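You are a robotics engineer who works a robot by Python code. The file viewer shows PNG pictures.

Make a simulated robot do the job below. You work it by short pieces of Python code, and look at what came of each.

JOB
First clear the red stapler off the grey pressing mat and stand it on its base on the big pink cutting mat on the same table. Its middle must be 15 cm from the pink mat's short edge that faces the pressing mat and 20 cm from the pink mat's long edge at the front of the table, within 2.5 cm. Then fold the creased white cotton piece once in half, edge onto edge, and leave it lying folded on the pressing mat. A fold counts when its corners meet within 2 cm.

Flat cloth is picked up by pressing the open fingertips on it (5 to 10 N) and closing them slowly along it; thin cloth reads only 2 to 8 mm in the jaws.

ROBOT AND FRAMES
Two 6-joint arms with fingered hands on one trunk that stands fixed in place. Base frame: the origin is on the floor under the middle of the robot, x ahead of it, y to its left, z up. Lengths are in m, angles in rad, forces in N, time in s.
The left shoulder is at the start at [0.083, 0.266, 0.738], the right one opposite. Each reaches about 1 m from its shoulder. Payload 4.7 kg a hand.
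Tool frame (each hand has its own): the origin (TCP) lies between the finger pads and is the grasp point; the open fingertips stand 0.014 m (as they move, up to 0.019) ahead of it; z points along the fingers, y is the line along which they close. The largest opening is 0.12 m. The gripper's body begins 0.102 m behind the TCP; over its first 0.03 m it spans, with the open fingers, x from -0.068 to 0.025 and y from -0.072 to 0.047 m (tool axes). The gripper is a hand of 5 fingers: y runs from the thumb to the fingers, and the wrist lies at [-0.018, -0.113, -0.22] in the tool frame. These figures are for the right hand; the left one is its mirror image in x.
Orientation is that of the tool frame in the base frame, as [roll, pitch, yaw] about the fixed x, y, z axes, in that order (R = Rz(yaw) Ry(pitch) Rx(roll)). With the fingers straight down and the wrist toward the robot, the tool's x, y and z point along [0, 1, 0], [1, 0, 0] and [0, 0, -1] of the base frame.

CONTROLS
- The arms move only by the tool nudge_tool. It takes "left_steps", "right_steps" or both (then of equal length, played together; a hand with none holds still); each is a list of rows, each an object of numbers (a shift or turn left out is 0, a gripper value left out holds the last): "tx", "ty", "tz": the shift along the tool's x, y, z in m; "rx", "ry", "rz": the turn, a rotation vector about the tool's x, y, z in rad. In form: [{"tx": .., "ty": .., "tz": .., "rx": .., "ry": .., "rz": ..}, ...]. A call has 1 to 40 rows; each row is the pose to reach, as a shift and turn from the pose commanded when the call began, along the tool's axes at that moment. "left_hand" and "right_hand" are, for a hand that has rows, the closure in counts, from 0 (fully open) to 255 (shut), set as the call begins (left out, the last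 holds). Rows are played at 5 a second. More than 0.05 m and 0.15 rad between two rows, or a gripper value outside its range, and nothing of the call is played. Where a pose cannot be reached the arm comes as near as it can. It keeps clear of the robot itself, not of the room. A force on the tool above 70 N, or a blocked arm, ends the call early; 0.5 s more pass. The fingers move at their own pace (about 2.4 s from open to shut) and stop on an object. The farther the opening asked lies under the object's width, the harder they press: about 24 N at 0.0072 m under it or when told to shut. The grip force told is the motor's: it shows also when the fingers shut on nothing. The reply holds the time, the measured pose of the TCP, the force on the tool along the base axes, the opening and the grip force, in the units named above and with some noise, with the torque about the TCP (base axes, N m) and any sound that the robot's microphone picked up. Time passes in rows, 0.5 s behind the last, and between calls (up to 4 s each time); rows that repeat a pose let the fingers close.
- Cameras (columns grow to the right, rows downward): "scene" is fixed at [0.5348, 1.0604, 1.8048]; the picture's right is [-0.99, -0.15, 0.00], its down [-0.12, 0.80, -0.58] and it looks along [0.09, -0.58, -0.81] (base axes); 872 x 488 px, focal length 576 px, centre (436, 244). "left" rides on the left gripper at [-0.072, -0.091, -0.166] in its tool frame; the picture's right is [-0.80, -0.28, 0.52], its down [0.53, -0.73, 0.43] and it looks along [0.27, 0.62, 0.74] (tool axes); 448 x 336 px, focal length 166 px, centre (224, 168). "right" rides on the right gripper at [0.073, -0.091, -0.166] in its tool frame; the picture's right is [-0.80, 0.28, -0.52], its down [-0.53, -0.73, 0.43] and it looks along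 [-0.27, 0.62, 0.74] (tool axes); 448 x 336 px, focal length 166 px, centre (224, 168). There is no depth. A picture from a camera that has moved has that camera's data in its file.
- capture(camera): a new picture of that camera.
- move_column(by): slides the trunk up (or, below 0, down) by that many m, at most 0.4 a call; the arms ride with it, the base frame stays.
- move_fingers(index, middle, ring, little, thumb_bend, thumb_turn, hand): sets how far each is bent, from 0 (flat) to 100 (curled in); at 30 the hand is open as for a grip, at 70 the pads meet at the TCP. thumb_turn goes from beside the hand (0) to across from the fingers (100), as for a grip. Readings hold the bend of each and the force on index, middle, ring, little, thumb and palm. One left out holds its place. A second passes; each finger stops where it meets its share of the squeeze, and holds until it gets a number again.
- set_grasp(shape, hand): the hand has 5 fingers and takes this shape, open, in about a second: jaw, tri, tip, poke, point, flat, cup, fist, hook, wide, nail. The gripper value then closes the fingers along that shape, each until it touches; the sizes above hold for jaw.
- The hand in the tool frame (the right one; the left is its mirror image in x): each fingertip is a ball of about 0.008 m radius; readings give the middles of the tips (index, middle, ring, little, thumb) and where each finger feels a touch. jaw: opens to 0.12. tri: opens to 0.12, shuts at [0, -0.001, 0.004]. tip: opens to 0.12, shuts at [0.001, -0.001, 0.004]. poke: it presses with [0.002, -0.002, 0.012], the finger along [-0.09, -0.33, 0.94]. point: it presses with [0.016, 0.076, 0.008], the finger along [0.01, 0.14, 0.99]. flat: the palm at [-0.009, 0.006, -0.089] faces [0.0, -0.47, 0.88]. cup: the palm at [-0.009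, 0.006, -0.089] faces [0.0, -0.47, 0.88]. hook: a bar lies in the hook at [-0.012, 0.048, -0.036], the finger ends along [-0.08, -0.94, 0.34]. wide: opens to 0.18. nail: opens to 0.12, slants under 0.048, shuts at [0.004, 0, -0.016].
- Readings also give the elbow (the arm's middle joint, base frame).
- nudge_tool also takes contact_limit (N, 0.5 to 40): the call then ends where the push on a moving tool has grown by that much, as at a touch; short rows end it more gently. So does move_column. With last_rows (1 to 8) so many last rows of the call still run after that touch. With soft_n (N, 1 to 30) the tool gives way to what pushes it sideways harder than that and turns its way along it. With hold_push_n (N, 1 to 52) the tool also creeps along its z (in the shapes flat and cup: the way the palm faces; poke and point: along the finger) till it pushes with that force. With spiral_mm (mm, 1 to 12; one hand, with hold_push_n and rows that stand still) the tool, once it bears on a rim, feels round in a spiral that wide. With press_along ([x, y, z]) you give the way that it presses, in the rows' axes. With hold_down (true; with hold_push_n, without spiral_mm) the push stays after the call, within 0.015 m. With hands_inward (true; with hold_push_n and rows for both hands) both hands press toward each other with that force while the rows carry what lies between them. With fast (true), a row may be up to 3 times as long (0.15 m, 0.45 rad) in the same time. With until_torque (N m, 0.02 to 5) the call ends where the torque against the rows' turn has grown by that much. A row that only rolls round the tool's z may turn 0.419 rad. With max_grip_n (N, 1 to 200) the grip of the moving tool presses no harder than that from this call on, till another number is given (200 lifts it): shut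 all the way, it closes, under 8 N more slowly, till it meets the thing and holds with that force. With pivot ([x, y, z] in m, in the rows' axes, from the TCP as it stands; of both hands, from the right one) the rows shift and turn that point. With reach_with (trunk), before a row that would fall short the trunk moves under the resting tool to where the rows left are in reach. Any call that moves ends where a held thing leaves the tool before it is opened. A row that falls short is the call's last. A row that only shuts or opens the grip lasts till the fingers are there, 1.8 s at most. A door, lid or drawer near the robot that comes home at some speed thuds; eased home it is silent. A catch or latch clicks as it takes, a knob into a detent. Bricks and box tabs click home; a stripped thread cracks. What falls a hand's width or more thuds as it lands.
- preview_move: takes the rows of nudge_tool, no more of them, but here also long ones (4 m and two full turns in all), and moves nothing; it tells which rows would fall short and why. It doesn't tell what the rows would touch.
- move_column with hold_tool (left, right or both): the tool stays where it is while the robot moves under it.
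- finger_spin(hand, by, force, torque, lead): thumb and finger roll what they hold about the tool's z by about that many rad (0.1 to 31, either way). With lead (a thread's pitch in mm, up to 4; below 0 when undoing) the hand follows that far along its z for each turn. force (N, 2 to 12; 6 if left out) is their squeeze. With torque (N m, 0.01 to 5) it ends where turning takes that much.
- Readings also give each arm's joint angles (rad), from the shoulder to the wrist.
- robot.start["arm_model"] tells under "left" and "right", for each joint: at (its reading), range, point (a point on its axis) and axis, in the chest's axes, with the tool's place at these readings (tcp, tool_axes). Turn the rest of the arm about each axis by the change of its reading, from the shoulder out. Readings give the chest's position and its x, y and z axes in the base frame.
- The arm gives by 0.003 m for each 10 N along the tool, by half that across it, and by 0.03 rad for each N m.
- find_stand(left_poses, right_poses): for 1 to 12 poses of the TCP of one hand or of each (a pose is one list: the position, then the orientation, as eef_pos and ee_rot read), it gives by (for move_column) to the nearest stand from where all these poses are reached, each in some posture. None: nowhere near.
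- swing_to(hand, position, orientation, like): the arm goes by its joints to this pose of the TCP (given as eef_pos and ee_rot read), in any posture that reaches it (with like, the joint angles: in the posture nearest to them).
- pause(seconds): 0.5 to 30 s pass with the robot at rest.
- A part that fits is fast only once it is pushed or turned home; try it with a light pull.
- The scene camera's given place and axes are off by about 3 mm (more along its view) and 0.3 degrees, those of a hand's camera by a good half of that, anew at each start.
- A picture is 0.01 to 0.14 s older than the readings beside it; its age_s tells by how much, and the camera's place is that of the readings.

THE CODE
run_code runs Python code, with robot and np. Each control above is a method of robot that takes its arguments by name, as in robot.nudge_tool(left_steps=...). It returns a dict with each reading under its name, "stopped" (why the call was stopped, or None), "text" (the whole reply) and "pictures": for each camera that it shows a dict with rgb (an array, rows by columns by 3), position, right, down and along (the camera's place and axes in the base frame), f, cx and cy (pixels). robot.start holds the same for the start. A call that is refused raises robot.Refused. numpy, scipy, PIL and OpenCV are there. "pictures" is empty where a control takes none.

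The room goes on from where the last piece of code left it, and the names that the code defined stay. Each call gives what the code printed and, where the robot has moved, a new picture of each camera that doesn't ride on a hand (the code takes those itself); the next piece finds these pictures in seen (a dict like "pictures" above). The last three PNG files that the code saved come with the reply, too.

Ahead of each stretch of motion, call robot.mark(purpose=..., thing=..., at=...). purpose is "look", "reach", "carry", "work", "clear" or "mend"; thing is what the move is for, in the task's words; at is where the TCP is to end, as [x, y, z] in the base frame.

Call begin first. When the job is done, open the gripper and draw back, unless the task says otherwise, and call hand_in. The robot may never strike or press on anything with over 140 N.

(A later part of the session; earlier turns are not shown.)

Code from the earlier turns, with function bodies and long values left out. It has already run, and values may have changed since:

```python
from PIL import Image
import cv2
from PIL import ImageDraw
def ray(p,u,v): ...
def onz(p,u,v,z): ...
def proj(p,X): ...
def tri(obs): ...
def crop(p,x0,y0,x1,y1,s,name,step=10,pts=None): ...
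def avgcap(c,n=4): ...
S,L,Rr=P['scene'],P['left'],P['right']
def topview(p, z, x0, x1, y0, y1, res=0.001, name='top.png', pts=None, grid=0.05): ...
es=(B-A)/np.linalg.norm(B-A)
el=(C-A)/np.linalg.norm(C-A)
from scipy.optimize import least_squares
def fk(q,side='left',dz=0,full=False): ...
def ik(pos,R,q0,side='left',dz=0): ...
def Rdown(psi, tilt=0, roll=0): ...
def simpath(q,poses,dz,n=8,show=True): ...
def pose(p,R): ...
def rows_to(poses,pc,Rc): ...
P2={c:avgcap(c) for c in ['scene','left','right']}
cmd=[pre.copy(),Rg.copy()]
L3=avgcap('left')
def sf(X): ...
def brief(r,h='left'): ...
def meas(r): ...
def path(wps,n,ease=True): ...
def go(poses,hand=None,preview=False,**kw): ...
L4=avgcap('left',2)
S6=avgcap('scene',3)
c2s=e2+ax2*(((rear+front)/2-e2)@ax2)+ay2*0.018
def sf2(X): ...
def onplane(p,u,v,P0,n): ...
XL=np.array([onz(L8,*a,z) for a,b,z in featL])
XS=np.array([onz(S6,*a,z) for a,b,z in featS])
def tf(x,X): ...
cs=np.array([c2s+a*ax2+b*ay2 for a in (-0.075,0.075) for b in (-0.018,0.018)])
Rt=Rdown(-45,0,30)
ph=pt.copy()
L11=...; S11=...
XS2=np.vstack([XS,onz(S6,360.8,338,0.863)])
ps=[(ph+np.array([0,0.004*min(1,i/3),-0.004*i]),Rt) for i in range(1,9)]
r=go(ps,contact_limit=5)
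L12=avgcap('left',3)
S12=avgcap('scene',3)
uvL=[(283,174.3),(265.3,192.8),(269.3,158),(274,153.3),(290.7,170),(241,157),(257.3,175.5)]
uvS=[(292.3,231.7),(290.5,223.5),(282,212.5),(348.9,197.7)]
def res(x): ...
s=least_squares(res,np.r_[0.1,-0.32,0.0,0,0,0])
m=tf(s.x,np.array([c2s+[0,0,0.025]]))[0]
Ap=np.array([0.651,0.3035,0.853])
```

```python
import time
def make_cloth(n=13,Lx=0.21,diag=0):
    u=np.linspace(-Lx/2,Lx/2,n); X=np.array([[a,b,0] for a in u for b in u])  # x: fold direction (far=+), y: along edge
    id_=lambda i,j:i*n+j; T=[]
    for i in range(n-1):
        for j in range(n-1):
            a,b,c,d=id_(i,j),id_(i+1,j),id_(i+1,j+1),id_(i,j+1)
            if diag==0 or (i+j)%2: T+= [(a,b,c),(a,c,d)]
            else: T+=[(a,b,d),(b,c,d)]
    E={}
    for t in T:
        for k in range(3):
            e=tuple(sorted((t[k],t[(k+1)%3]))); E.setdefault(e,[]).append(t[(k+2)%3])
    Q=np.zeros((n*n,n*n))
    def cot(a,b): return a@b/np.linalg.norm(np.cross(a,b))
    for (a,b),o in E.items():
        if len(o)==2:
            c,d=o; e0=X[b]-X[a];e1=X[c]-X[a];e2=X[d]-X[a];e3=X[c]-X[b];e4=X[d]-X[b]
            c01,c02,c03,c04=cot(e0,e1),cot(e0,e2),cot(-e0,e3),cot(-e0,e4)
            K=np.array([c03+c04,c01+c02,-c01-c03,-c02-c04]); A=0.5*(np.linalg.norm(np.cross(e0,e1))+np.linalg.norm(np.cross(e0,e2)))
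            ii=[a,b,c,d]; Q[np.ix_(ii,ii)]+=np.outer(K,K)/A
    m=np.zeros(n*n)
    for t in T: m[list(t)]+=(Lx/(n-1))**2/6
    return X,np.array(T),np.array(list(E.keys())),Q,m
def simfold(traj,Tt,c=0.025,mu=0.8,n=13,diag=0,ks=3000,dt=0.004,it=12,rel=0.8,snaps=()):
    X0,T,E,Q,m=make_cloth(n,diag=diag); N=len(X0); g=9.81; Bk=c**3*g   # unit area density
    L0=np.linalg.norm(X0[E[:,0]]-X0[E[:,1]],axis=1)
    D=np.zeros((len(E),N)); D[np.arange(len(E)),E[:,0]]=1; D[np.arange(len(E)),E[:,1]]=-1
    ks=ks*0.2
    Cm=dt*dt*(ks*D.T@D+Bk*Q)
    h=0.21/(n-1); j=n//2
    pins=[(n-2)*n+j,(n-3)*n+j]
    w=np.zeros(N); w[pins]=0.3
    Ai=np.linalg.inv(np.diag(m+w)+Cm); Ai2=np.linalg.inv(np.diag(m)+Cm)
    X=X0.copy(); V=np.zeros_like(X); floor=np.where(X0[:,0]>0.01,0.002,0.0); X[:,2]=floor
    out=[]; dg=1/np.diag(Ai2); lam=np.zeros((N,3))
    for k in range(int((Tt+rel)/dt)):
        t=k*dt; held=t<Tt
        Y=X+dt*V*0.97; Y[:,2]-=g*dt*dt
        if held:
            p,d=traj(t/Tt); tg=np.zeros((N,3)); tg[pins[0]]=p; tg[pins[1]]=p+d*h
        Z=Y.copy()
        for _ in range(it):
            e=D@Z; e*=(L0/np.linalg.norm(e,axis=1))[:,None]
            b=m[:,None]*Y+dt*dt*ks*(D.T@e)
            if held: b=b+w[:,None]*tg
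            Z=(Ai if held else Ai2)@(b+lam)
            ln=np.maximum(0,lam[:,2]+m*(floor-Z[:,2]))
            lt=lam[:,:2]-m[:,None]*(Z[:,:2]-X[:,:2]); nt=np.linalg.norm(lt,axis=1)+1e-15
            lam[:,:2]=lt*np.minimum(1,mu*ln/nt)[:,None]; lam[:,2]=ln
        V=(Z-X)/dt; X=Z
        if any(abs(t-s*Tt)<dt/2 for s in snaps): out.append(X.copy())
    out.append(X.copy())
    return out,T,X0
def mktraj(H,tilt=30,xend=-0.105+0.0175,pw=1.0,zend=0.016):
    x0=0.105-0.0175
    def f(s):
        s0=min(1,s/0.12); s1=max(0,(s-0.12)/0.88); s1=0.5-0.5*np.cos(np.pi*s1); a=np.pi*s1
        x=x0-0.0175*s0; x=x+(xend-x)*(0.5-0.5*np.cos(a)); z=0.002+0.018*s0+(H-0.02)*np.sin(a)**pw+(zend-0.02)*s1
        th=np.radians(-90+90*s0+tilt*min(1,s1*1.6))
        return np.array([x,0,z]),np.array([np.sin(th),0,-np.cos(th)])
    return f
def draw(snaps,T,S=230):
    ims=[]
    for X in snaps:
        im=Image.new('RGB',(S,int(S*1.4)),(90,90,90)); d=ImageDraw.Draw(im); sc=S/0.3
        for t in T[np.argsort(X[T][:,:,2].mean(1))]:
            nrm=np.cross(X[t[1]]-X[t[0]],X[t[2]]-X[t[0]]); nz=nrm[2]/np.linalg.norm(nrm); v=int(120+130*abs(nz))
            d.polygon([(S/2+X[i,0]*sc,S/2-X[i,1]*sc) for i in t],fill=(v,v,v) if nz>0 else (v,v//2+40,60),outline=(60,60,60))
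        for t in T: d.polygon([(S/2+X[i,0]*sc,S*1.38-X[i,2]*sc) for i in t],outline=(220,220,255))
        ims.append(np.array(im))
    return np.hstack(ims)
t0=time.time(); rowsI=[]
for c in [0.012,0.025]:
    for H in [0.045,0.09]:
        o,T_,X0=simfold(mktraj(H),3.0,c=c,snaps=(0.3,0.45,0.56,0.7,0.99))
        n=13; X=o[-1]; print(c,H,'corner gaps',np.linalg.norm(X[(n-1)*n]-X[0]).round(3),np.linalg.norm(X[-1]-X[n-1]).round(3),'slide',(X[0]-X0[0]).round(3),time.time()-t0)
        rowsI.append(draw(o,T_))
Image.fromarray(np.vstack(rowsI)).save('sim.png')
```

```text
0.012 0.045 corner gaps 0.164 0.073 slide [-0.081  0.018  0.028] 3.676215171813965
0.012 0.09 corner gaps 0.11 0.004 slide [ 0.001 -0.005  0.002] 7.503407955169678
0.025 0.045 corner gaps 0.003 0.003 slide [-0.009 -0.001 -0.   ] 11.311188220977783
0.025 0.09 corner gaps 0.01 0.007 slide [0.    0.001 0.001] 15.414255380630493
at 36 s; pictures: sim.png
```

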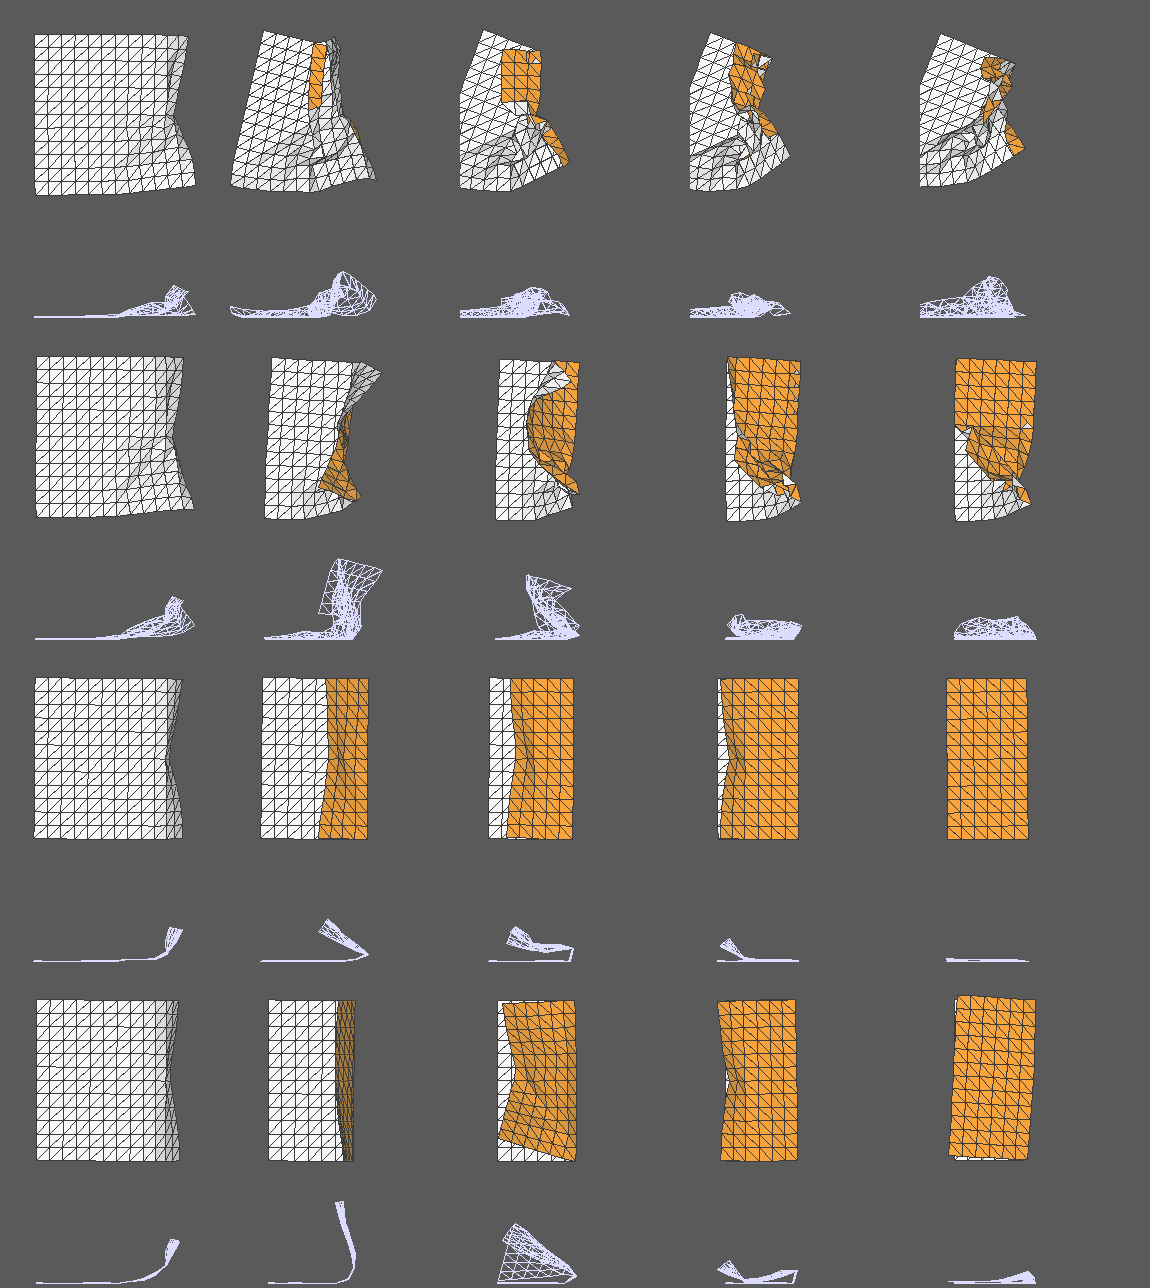

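```python
def cloth_mask(img,seed,th=140):
    g=img.astype(int); m=((g.min(2)>th)&(g.max(2)-g.min(2)<30)).astype(np.uint8)
    n,lab=cv2.connectedComponents(m); return (lab==lab[seed]).astype(np.uint8)
res_=0.0005
tv=topview(P2['scene'],0.861,0.40,0.80,0.53,0.93,res_,None)
mk=cloth_mask(tv,(400,400),145)
cn=max(cv2.findContours(mk,cv2.RETR_EXTERNAL,cv2.CHAIN_APPROX_NONE)[0],key=len)[:,0,:]
out0=np.c_[0.80-cn[:,1]*res_,0.93-cn[:,0]*res_]
th=np.radians(43); U=np.array([np.cos(th),np.sin(th),0]); Vv=np.array([-np.sin(th),np.cos(th),0]); O=np.array([0.597,0.727,0])
def uv(X): X=np.array(X); return np.stack([(X[...,:2]-O[:2])@U[:2],(X[...,:2]-O[:2])@Vv[:2]],-1)
def w(u,v,z): return O+u*U+v*Vv+np.array([0,0,z])
o=uv(out0)
for v in np.arange(-0.11,0.12,0.01):
    k=o[np.abs(o[:,1]-v)<0.0005]
    if len(k): print('v %.2f near %.4f far %.4f'%(v,k[:,0].min(),k[:,0].max()))
for u in np.arange(-0.10,0.11,0.02):
    k=o[np.abs(o[:,0]-u)<0.0005]
    if len(k): print('u %.2f right %.4f left %.4f'%(u,k[:,1].min(),k[:,1].max()))
for n_,px in dict(c1=(444.6,329),c2=(342,392),c3=(519.3,431)).items(): print(n_,uv(onz(S,*px,0.861)))
print('hand cam c1,c2',uv(onz(L4,341,223.5,0.861)),uv(onz(L4,184.5,300.5,0.861)))
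robot.mark(purpose='clear',thing='red stapler',at=[0.87,0.33,0.975])
r=go([(np.array([0.8935,0.336,0.898]),Rt)]*2,hand=125); brief(r)
r=go(path([(np.array([0.878,0.328,0.945]),Rdown(-45,0,28)),(np.array([0.85,0.36,0.98]),Rdown(-38,0,24))],7)); brief(r)
S13=avgcap('scene',3); crop(S13,240,130,460,300,6,'b.png',10)
```

```text
v -0.11 near -0.0995 far 0.0979
v -0.10 near -0.1030 far 0.1061
v -0.09 near -0.1019 far 0.1043
v -0.08 near -0.1001 far 0.1029
v -0.07 near -0.0994 far 0.1015
v -0.06 near -0.0994 far 0.1012
v -0.05 near -0.1005 far 0.1029
v -0.04 near -0.1016 far 0.1047
v -0.03 near -0.1023 far 0.1072
v -0.02 near -0.1022 far 0.1100
v -0.01 near -0.1022 far 0.1121
v -0.00 near -0.1026 far 0.1132
v 0.01 near -0.1022 far 0.1136
v 0.02 near -0.1012 far 0.1129
v 0.03 near -0.1001 far 0.1118
v 0.04 near -0.0998 far 0.1108
v 0.05 near -0.0987 far 0.1093
v 0.06 near -0.0980 far 0.1079
v 0.07 near -0.0969 far 0.1062
v 0.08 near -0.0966 far 0.1037
v 0.09 near -0.0969 far 0.0885
v 0.10 near -0.0983 far 0.0744
v 0.11 near -0.1001 far 0.0312
u -0.10 right -0.1093 left 0.1132
u -0.08 right -0.1125 left 0.1122
u -0.06 right -0.1153 left 0.1118
u -0.04 right -0.1182 left 0.1125
u -0.02 right -0.1199 left 0.1122
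u 0.00 right -0.1214 left 0.1121
u 0.02 right -0.1213 left 0.1104
u 0.04 right -0.1185 left 0.1089
u 0.06 right -0.1157 left 0.1086
u 0.08 right -0.1118 left 0.0958
u 0.10 right -0.1094 left 0.0820
c1 [-0.106 -0.109]
c2 [ 0.107 -0.109]
c3 [-0.101  0.113]
hand cam c1,c2 [-0.107 -0.109] [ 0.112 -0.11 ]
t 36.5 stopped None
   eef_pos [0.8923, 0.335, 0.8974]
   ee_rot [-3.14, -0.526, 0.781]
   ft_force [0.2, -0.1, 0.3]
   wrist_torque [-0.01, -0.03, 0.0]
   opening 0.0391
   finger_force 0.1
   bend [57.0, 55.0, 59.0, 61.0, 56.0, 100.0]
   finger forces [0.2, 0.1, 0.1, 0.1, 0.0, 0.1]
   fingertips [[-0.0075, 0.0283, 0.005], [0.0145, 0.0308, 0.0048], [0.0317, 0.0253, -0.0003], [0.0509, 0.0251, -0.0139], [0.0001, -0.0294, 0.0042]]
   joint angles [0.949, 0.417, 0.0, 1.218, 0.478, -1.342, -0.81]
  > left joints allow a turn about the tool's z of: [0.873, -2.618]
t 38.8 stopped None
   eef_pos [0.8488, 0.361, 0.9797]
   ee_rot [3.14, -0.418, 0.907]
   ft_force [1.0, -0.3, 1.0]
   wrist_torque [0.01, 0.0, 0.01]
   opening 0.0613
   finger_force 0.1
   bend [49.0, 49.0, 50.0, 50.0, 50.0, 100.0]
   finger forces [0.0, 0.0, 0.1, 0.0, 0.0, 0.1]
   fingertips [[-0.007, 0.0393, 0.0057], [0.0132, 0.0403, 0.0035], [0.0318, 0.0384, -0.0001], [0.0516, 0.0424, -0.0137], [-0.0001, -0.0407, 0.0043]]
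   joint angles [1.005, 0.524, 0.0, 1.354, 0.55, -1.581, -0.593]
  > left joints allow a turn about the tool's z of: [1.047, -2.793]
at 39 s; pictures: scene, b.png
```

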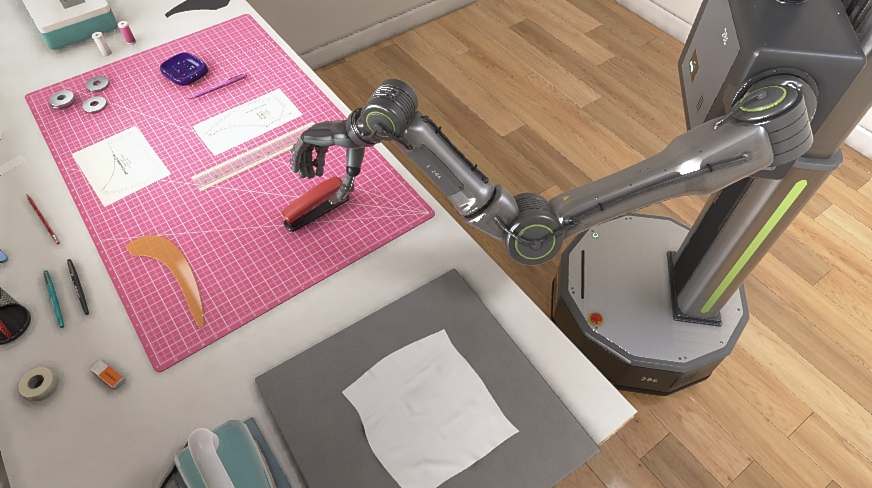

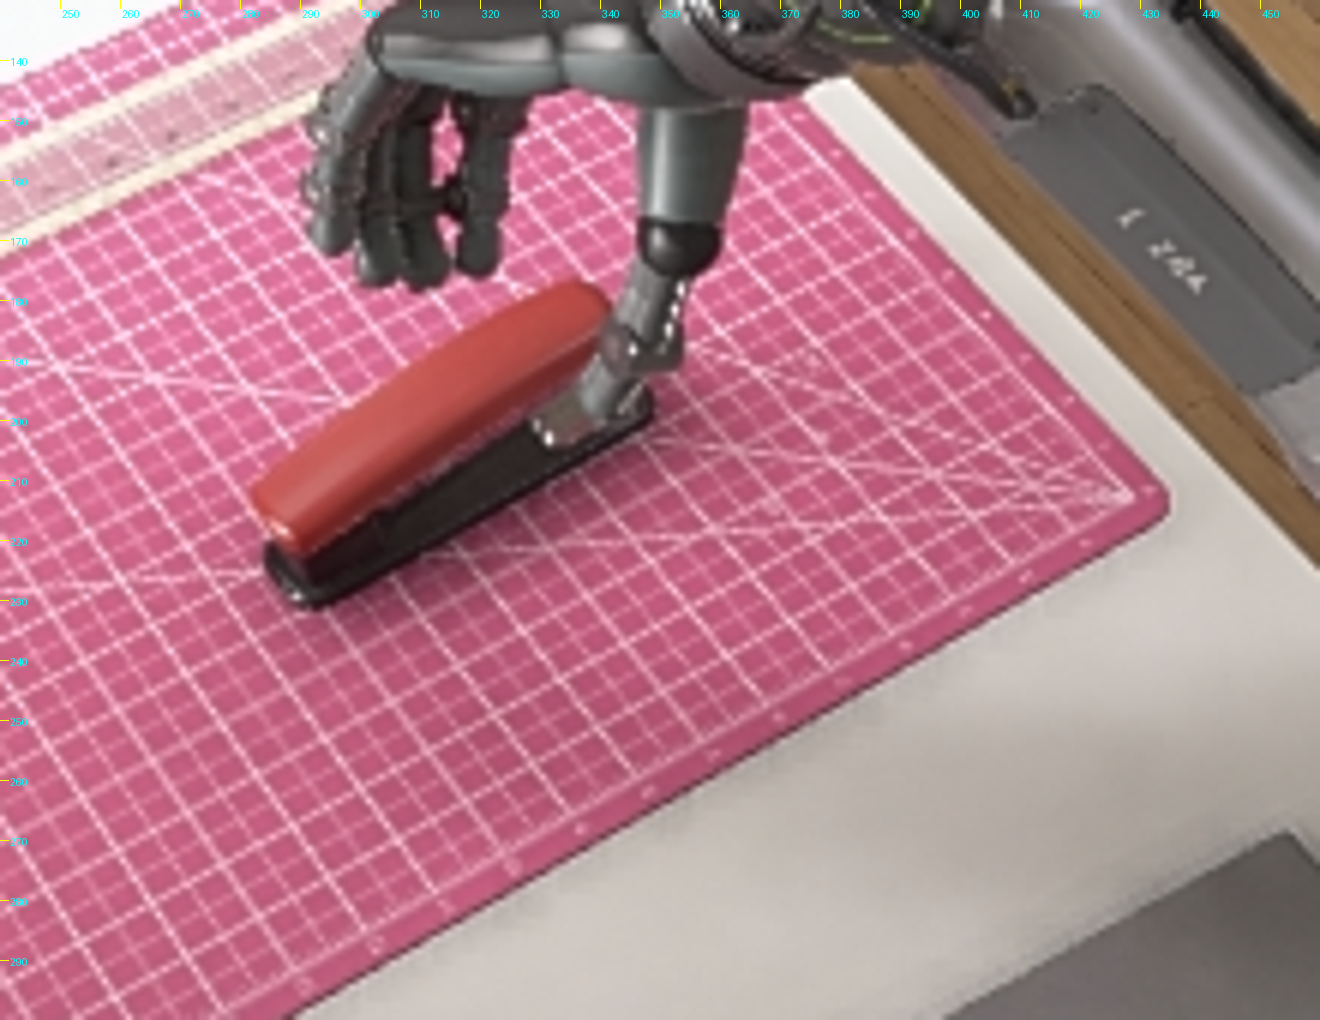

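```python
Rc=Rdown(43)
ph=w(0.078,0.0,0.895)
robot.mark(purpose='reach',thing='white cotton piece',at=w(0.078,0,0.874).tolist())
ps=path([(np.array([0.745,0.57,0.985]),Rdown(2,0,12)),(w(0.075,-0.03,0.935),Rdown(38,0,1)),(ph,Rc)],22)
txt=robot.preview_move(left_steps=rows_to(ps,cmd[0],cmd[1]))['text']; print(txt)
if 'every row is in reach' in txt:
    r=go(ps,hand=182); brief(r); print(r['left_elbow'])
    L14=avgcap('left',3); crop(L14,0,0,448,336,3,'a.png',20)
    S14=avgcap('scene',3); crop(S14,320,300,560,488,5,'b.png',10)
```

```text
every row is in reach
left fingertips at the last pose, as now bent (base frame): [[0.688, 0.801, 0.89], [0.675, 0.816, 0.891], [0.661, 0.829, 0.895], [0.65, 0.845, 0.909], [0.625, 0.752, 0.891]]
t 43.7 stopped None
   eef_pos [0.6549, 0.7791, 0.8934]
   ee_rot [3.138, -0.001, 2.317]
   ft_force [-0.4, 0.8, 0.0]
   wrist_torque [0.02, -0.02, 0.04]
   opening 0.0336
   finger_force 0.1
   bend [58.0, 58.0, 59.0, 59.0, 59.0, 100.0]
   finger forces [0.0, 0.0, 0.0, 0.1, 0.0, 0.1]
   fingertips [[-0.007, 0.0266, 0.0053], [0.0128, 0.0262, 0.0049], [0.0326, 0.026, 0.0002], [0.0502, 0.0276, -0.0141], [-0.0003, -0.0263, 0.004]]
   joint angles [0.532, 1.15, 0.0, 1.257, 0.702, -1.389, 0.569]
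  > left joints allow a turn about the tool's z of: [1.222, -1.571]
[0.2517, 0.6418, 1.0163]
at 44 s; pictures: scene, a.png, b.png
```

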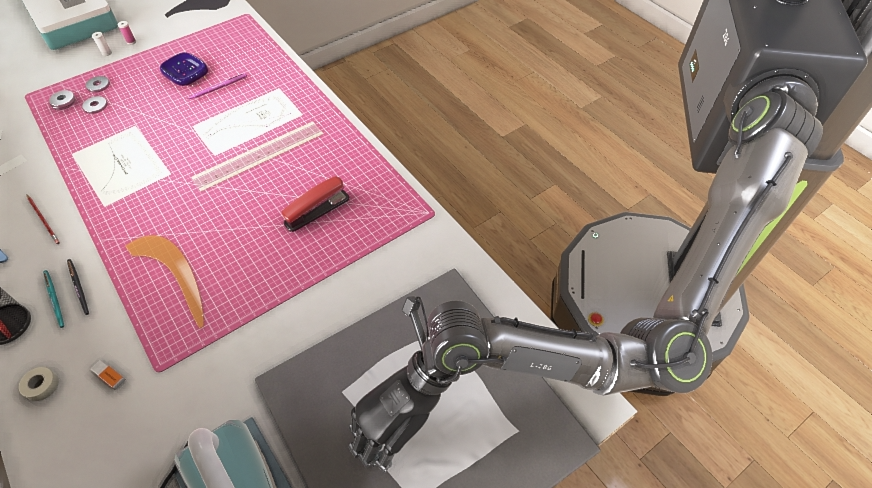

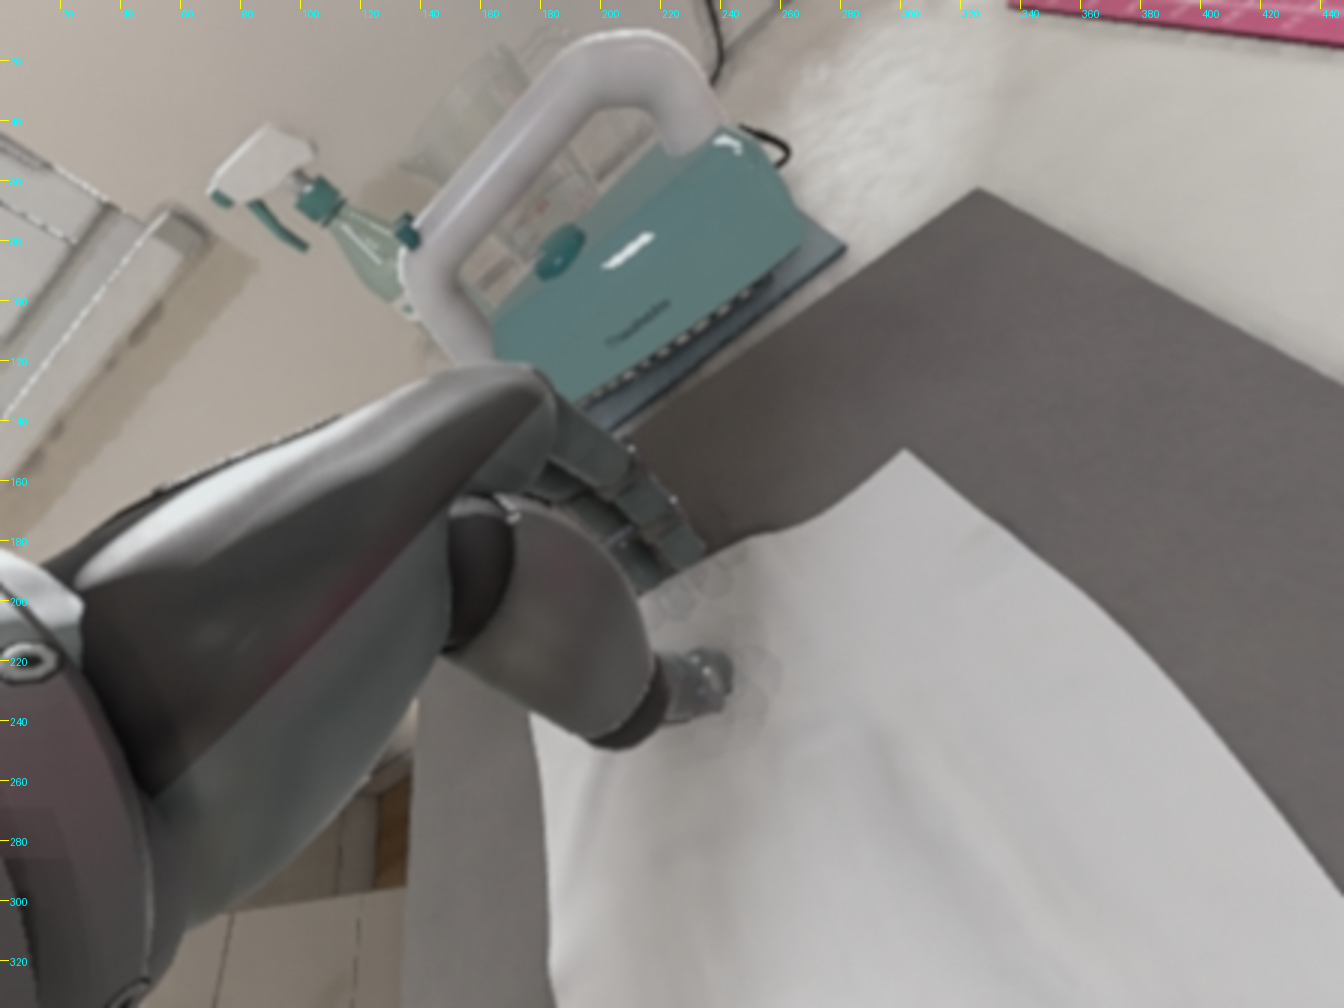

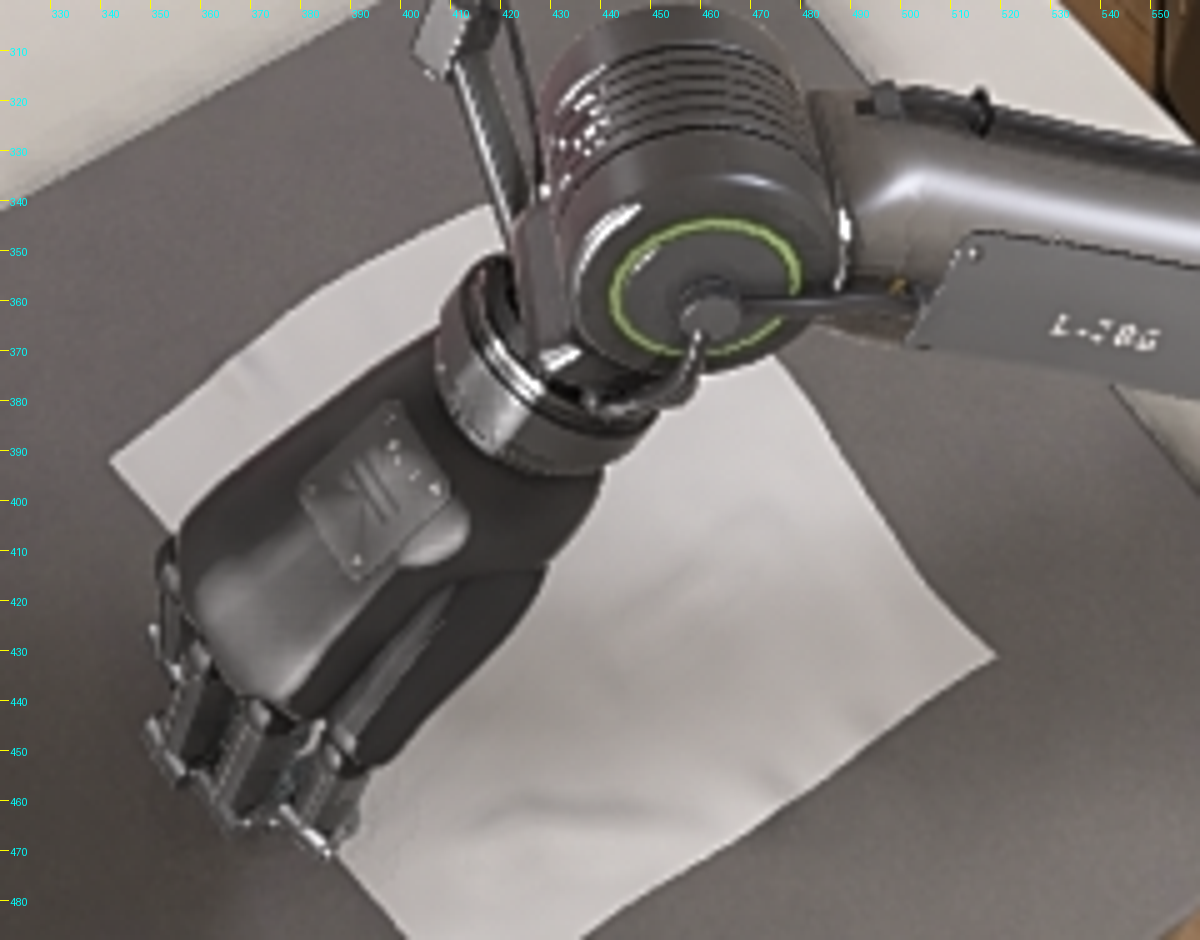

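```python
crop(L14,190,130,320,270,8,'a.png',10)
for z in [0.861,0.87,0.88,0.89]:
    print(z,[uv(onz(L14,*p_,z)) for p_ in [(301.7,149.5),(280,167),(262,176.5),(250,178.5),(235,184.5),(214,197)]])
    print('   left edge',[uv(onz(L14,*p_,z)) for p_ in [(177,240),(182,280),(183.5,320)]])
    print('   scene',[uv(onz(S,*p_,z)) for p_ in [(342,392),(352,403.5),(360.5,417),(364,428),(367,439),(373,452),(383,465)]])
print(tri([(S,342,392),(L14,301.7,149.5),(L4,184.5,300.5),(L3,216.3,292)]))
pm,Rm=meas(r); tips=np.array([pm+Rm@np.array(t) for t in r['left_fingertips']]); print(uv(tips),tips[:,2],proj(L14,tips))
L14b=robot.capture(camera='left')['pictures']['left']; crop(L14b,190,130,320,270,8,'b.png',10)
```

```text
0.861 [array([ 0.108, -0.109]), array([ 0.102, -0.075]), array([ 0.104, -0.048]), array([ 0.111, -0.032]), array([ 0.116, -0.008]), array([0.117, 0.03 ])]
   left edge [array([0.086, 0.113]), array([0.031, 0.112]), array([-0.009,  0.116])]
   scene [array([ 0.107, -0.109]), array([ 0.103, -0.081]), array([ 0.103, -0.053]), array([ 0.107, -0.034]), array([ 0.112, -0.016]), array([0.114, 0.007]), array([0.111, 0.034])]
0.87 [array([ 0.102, -0.107]), array([ 0.097, -0.075]), array([ 0.099, -0.05 ]), array([ 0.106, -0.034]), array([ 0.11 , -0.011]), array([0.111, 0.026])]
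   left edge [array([0.081, 0.104]), array([0.029, 0.103]), array([-0.009,  0.107])]
   scene [array([ 0.108, -0.105]), array([ 0.104, -0.078]), array([ 0.103, -0.05 ]), array([ 0.108, -0.031]), array([ 0.113, -0.013]), array([0.115, 0.01 ]), array([0.112, 0.036])]
0.88 [array([ 0.096, -0.105]), array([ 0.091, -0.075]), array([ 0.093, -0.051]), array([ 0.099, -0.036]), array([ 0.104, -0.015]), array([0.104, 0.021])]
   left edge [array([0.076, 0.095]), array([0.027, 0.094]), array([-0.009,  0.098])]
   scene [array([ 0.109, -0.101]), array([ 0.104, -0.074]), array([ 0.104, -0.047]), array([ 0.108, -0.028]), array([ 0.113, -0.01 ]), array([0.116, 0.013]), array([0.113, 0.039])]
0.89 [array([ 0.09 , -0.104]), array([ 0.085, -0.075]), array([ 0.087, -0.052]), array([ 0.093, -0.038]), array([ 0.097, -0.018]), array([0.098, 0.015])]
   left edge [array([0.071, 0.086]), array([0.025, 0.085]), array([-0.01 ,  0.088])]
   scene [array([ 0.109, -0.096]), array([ 0.105, -0.07 ]), array([ 0.105, -0.043]), array([ 0.109, -0.024]), array([ 0.114, -0.007]), array([0.116, 0.016]), array([0.114, 0.041])]
(array([0.75 , 0.72 , 0.862]), [array([-0.2, -0.5]), array([ 0.3, -0.2]), array([ 1.7, -0.4]), array([-1. ,  1.2])])
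[[ 0.104 -0.008]
 [ 0.104  0.011]
 [ 0.104  0.031]
 [ 0.106  0.049]
 [ 0.052 -0.002]] [0.888 0.889 0.893 0.908 0.889] [[227.916 184.088]
 [215.802 191.752]
 [202.199 198.054]
 [184.863 200.355]
 [236.472 224.52 ]]
at 44 s; pictures: a.png, b.png
```

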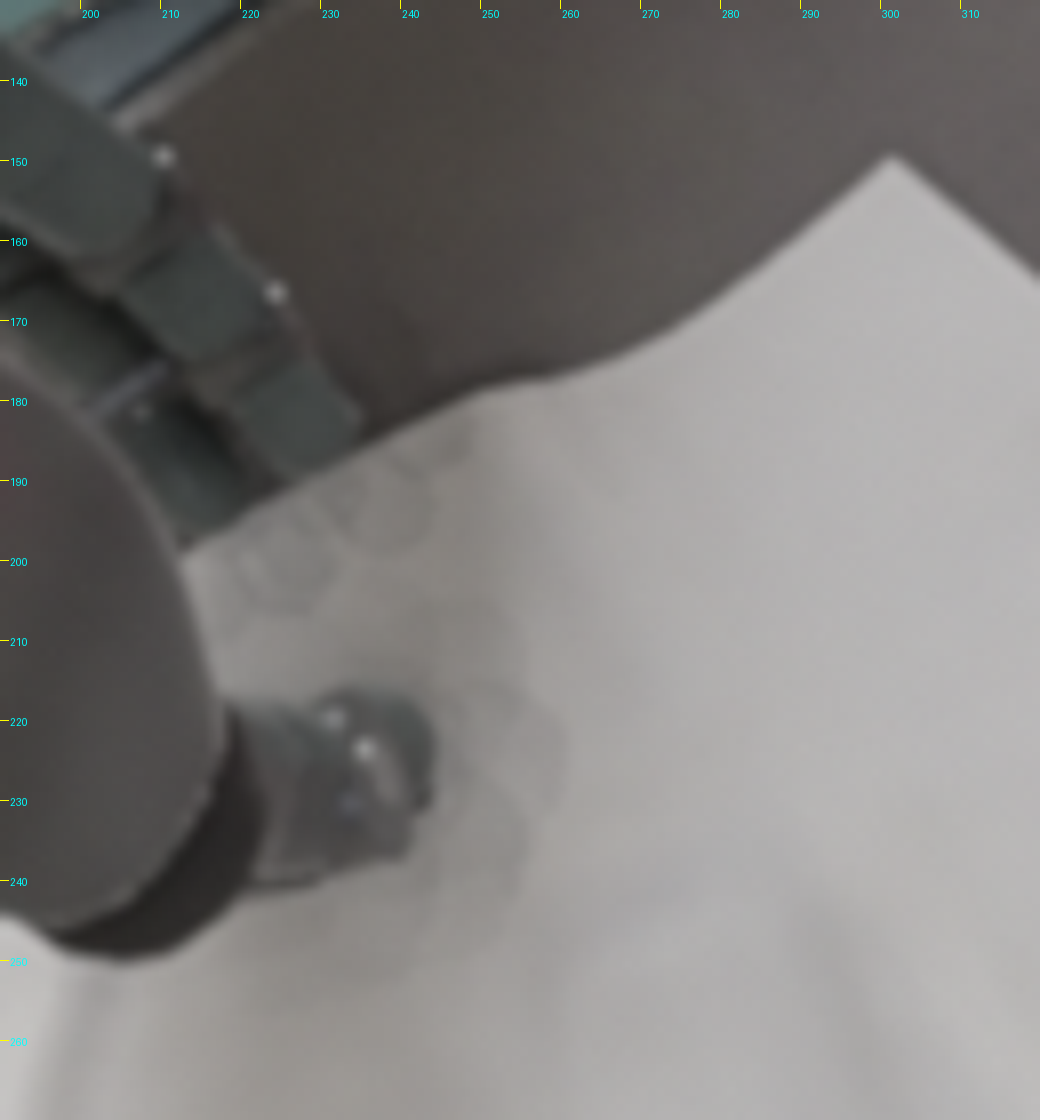

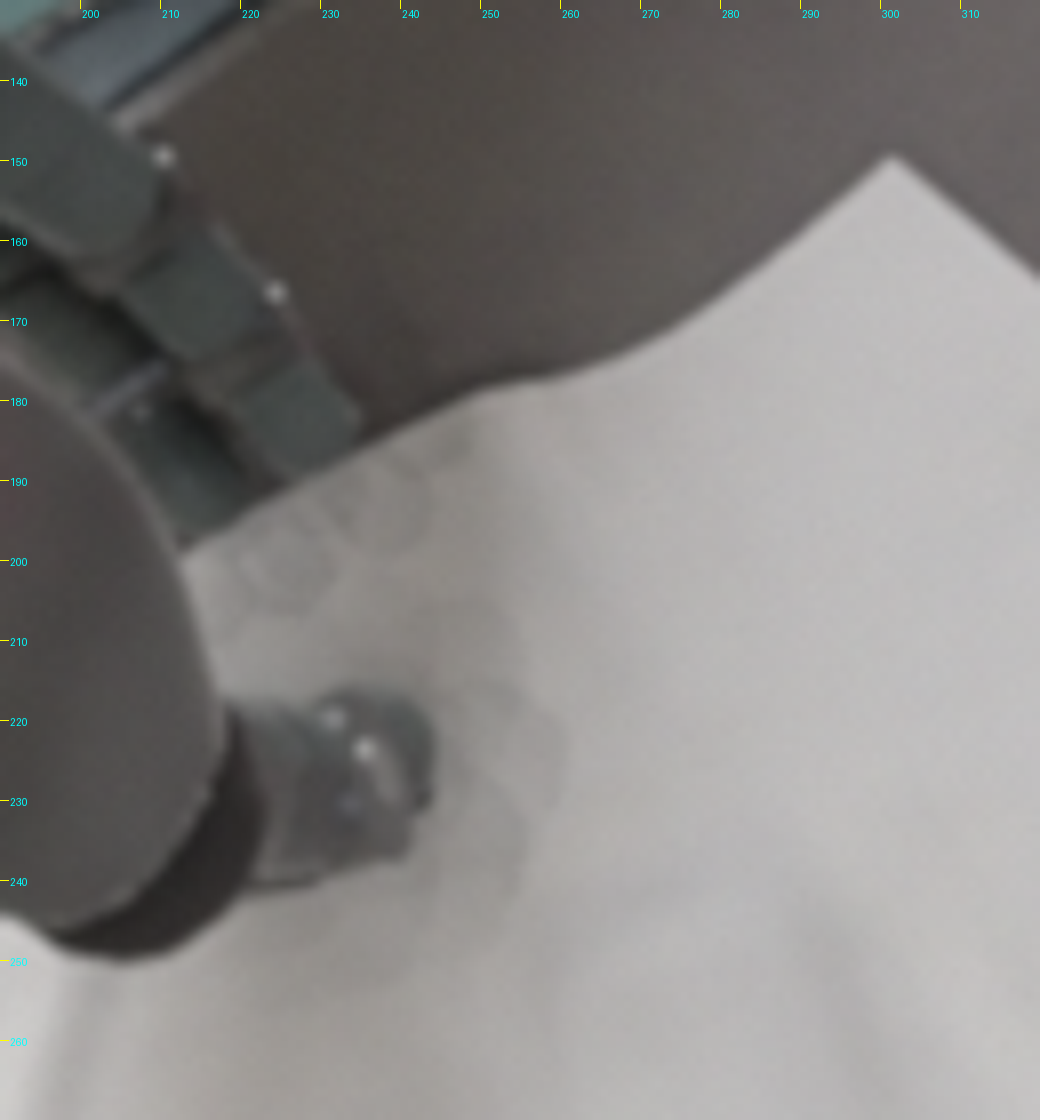

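```python
zs=[0.891,0.886,0.882,0.879]+list(np.arange(0.8775,0.866,-0.0015))
r=go([(w(0.078,0,z),Rc) for z in zs],contact_limit=5); brief(r)
L15=avgcap('left',2); crop(L15,190,130,320,270,8,'a.png',10)
```

```text
t 46.1 stopped stopped in row 10 (left hand): the force on the tool changed by as much as was asked; the commanded pose now lies on the row's line, as far along as the tool got
   eef_pos [0.6547, 0.7794, 0.8764]
   ee_rot [3.138, -0.003, 2.317]
   ft_force [-0.3, 1.7, 2.4]
   wrist_torque [-0.05, 0.0, -0.01]
   opening 0.0357
   finger_force 0.0
   bend [59.0, 58.0, 59.0, 59.0, 58.0, 100.0]
   finger forces [0.0, 0.0, 0.1, 0.0, 0.1, 0.0]
   fingertips [[-0.0061, 0.0261, 0.0047], [0.0128, 0.0262, 0.0049], [0.0326, 0.026, 0.0002], [0.0502, 0.0276, -0.0141], [0.0002, -0.0269, 0.0028]]
   joint angles [0.511, 1.136, 0.0, 1.25, 0.693, -1.363, 0.571]
  > left joints allow a turn about the tool's z of: [1.222, -1.571]
  > stopped in row 10 (left hand): the force on the tool changed by as much as was asked; the commanded pose now lies on the row's line, as far along as the tool got
at 46 s; pictures: scene, a.png
```

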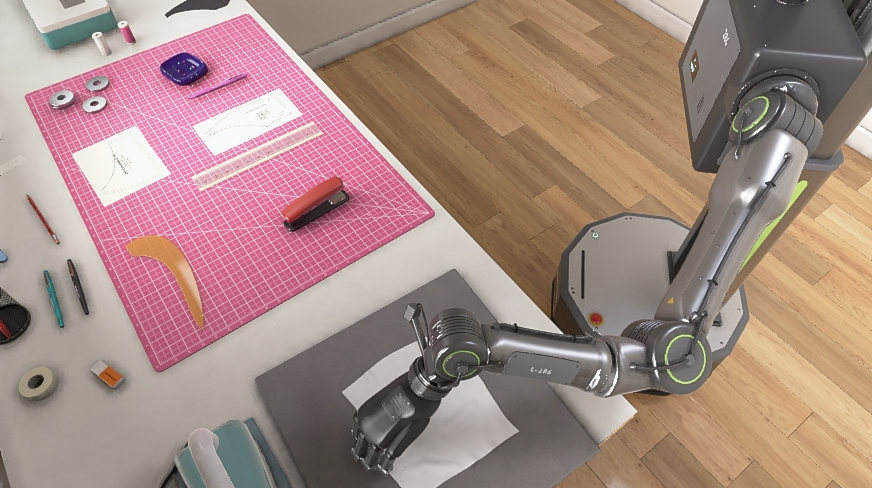

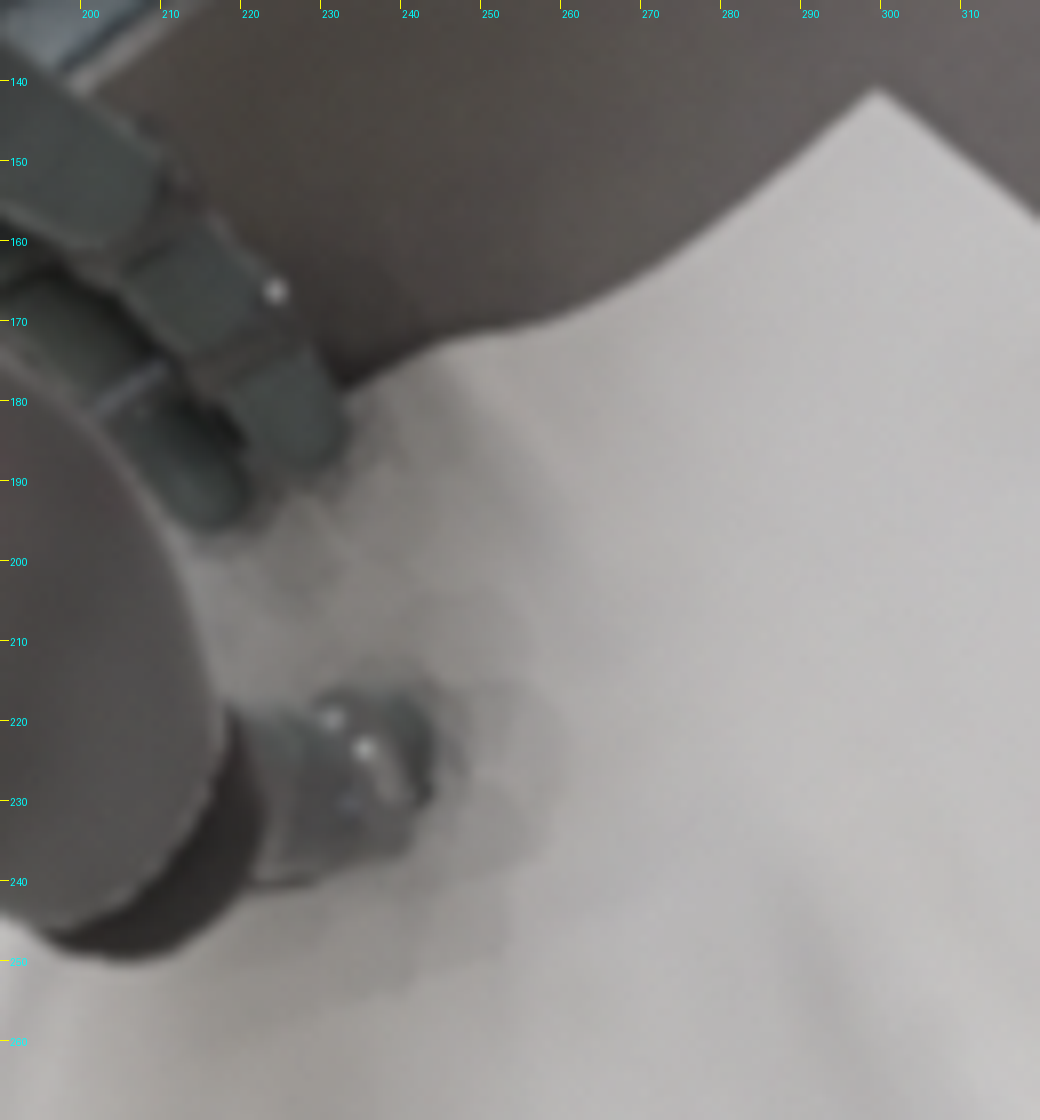

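```python
robot.mark(purpose='work',thing='white cotton piece',at=w(0.078,0,0.875).tolist())
Z=dict(tx=0,ty=0,tz=0,rx=0,ry=0,rz=0)
r=robot.nudge_tool(left_steps=[Z]*4,hold_push_n=7,max_grip_n=200); brief(r)
if 4<r['left_ft_force'][2]<12:
    r=robot.nudge_tool(left_steps=[Z]*8,hold_push_n=7,left_hand=255); brief(r)
cmd[0],cmd[1]=meas(r)
L16=avgcap('left',2); crop(L16,170,110,340,290,6,'a.png',10)
S16=avgcap('scene',2); crop(S16,320,300,560,488,5,'b.png',10)
```

```text
t 47.5 stopped None
   eef_pos [0.6548, 0.7792, 0.8762]
   ee_rot [3.14, -0.003, 2.315]
   ft_force [0.2, 0.1, 6.7]
   wrist_torque [-0.11, 0.09, -0.01]
   opening 0.0351
   finger_force 0.1
   bend [59.0, 59.0, 59.0, 59.0, 58.0, 100.0]
   finger forces [0.0, 0.0, 0.1, 0.0, 1.0, 0.0]
   fingertips [[-0.0061, 0.0261, 0.0047], [0.0129, 0.0251, 0.0057], [0.0326, 0.026, 0.0002], [0.0502, 0.0276, -0.0141], [0.0002, -0.0269, 0.0028]]
   joint angles [0.513, 1.134, 0.0, 1.246, 0.691, -1.361, 0.567]
  > left_touch: [-, -, -, -, [-0.0032, -0.0293, 0.0154]]
  > left joints allow a turn about the tool's z of: [1.222, -1.396]
t 49.8 stopped None
   eef_pos [0.6532, 0.779, 0.8766]
   ee_rot [3.138, -0.003, 2.315]
   ft_force [-1.2, -1.3, 4.7]
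   wrist_torque [-0.01, 0.05, -0.01]
   opening 0.0001
   finger_force 23.9
   bend [69.0, 71.0, 71.0, 71.0, 70.0, 100.0]
   finger forces [0.1, 0.0, 0.1, 0.1, 1.1, 0.0]
   fingertips [[-0.0071, 0.0121, 0.0039], [0.0129, 0.0009, 0.0042], [0.0317, 0.0035, 0.0], [0.051, 0.006, -0.0149], [-0.002, -0.0034, 0.0033]]
   joint angles [0.51, 1.134, 0.0, 1.248, 0.691, -1.36, 0.569]
  > left_touch: [-, -, -, -, [-0.0056, -0.0072, 0.0137]]
  > left joints allow a turn about the tool's z of: [1.222, -1.396]
at 50 s; pictures: scene, a.png, b.png
```

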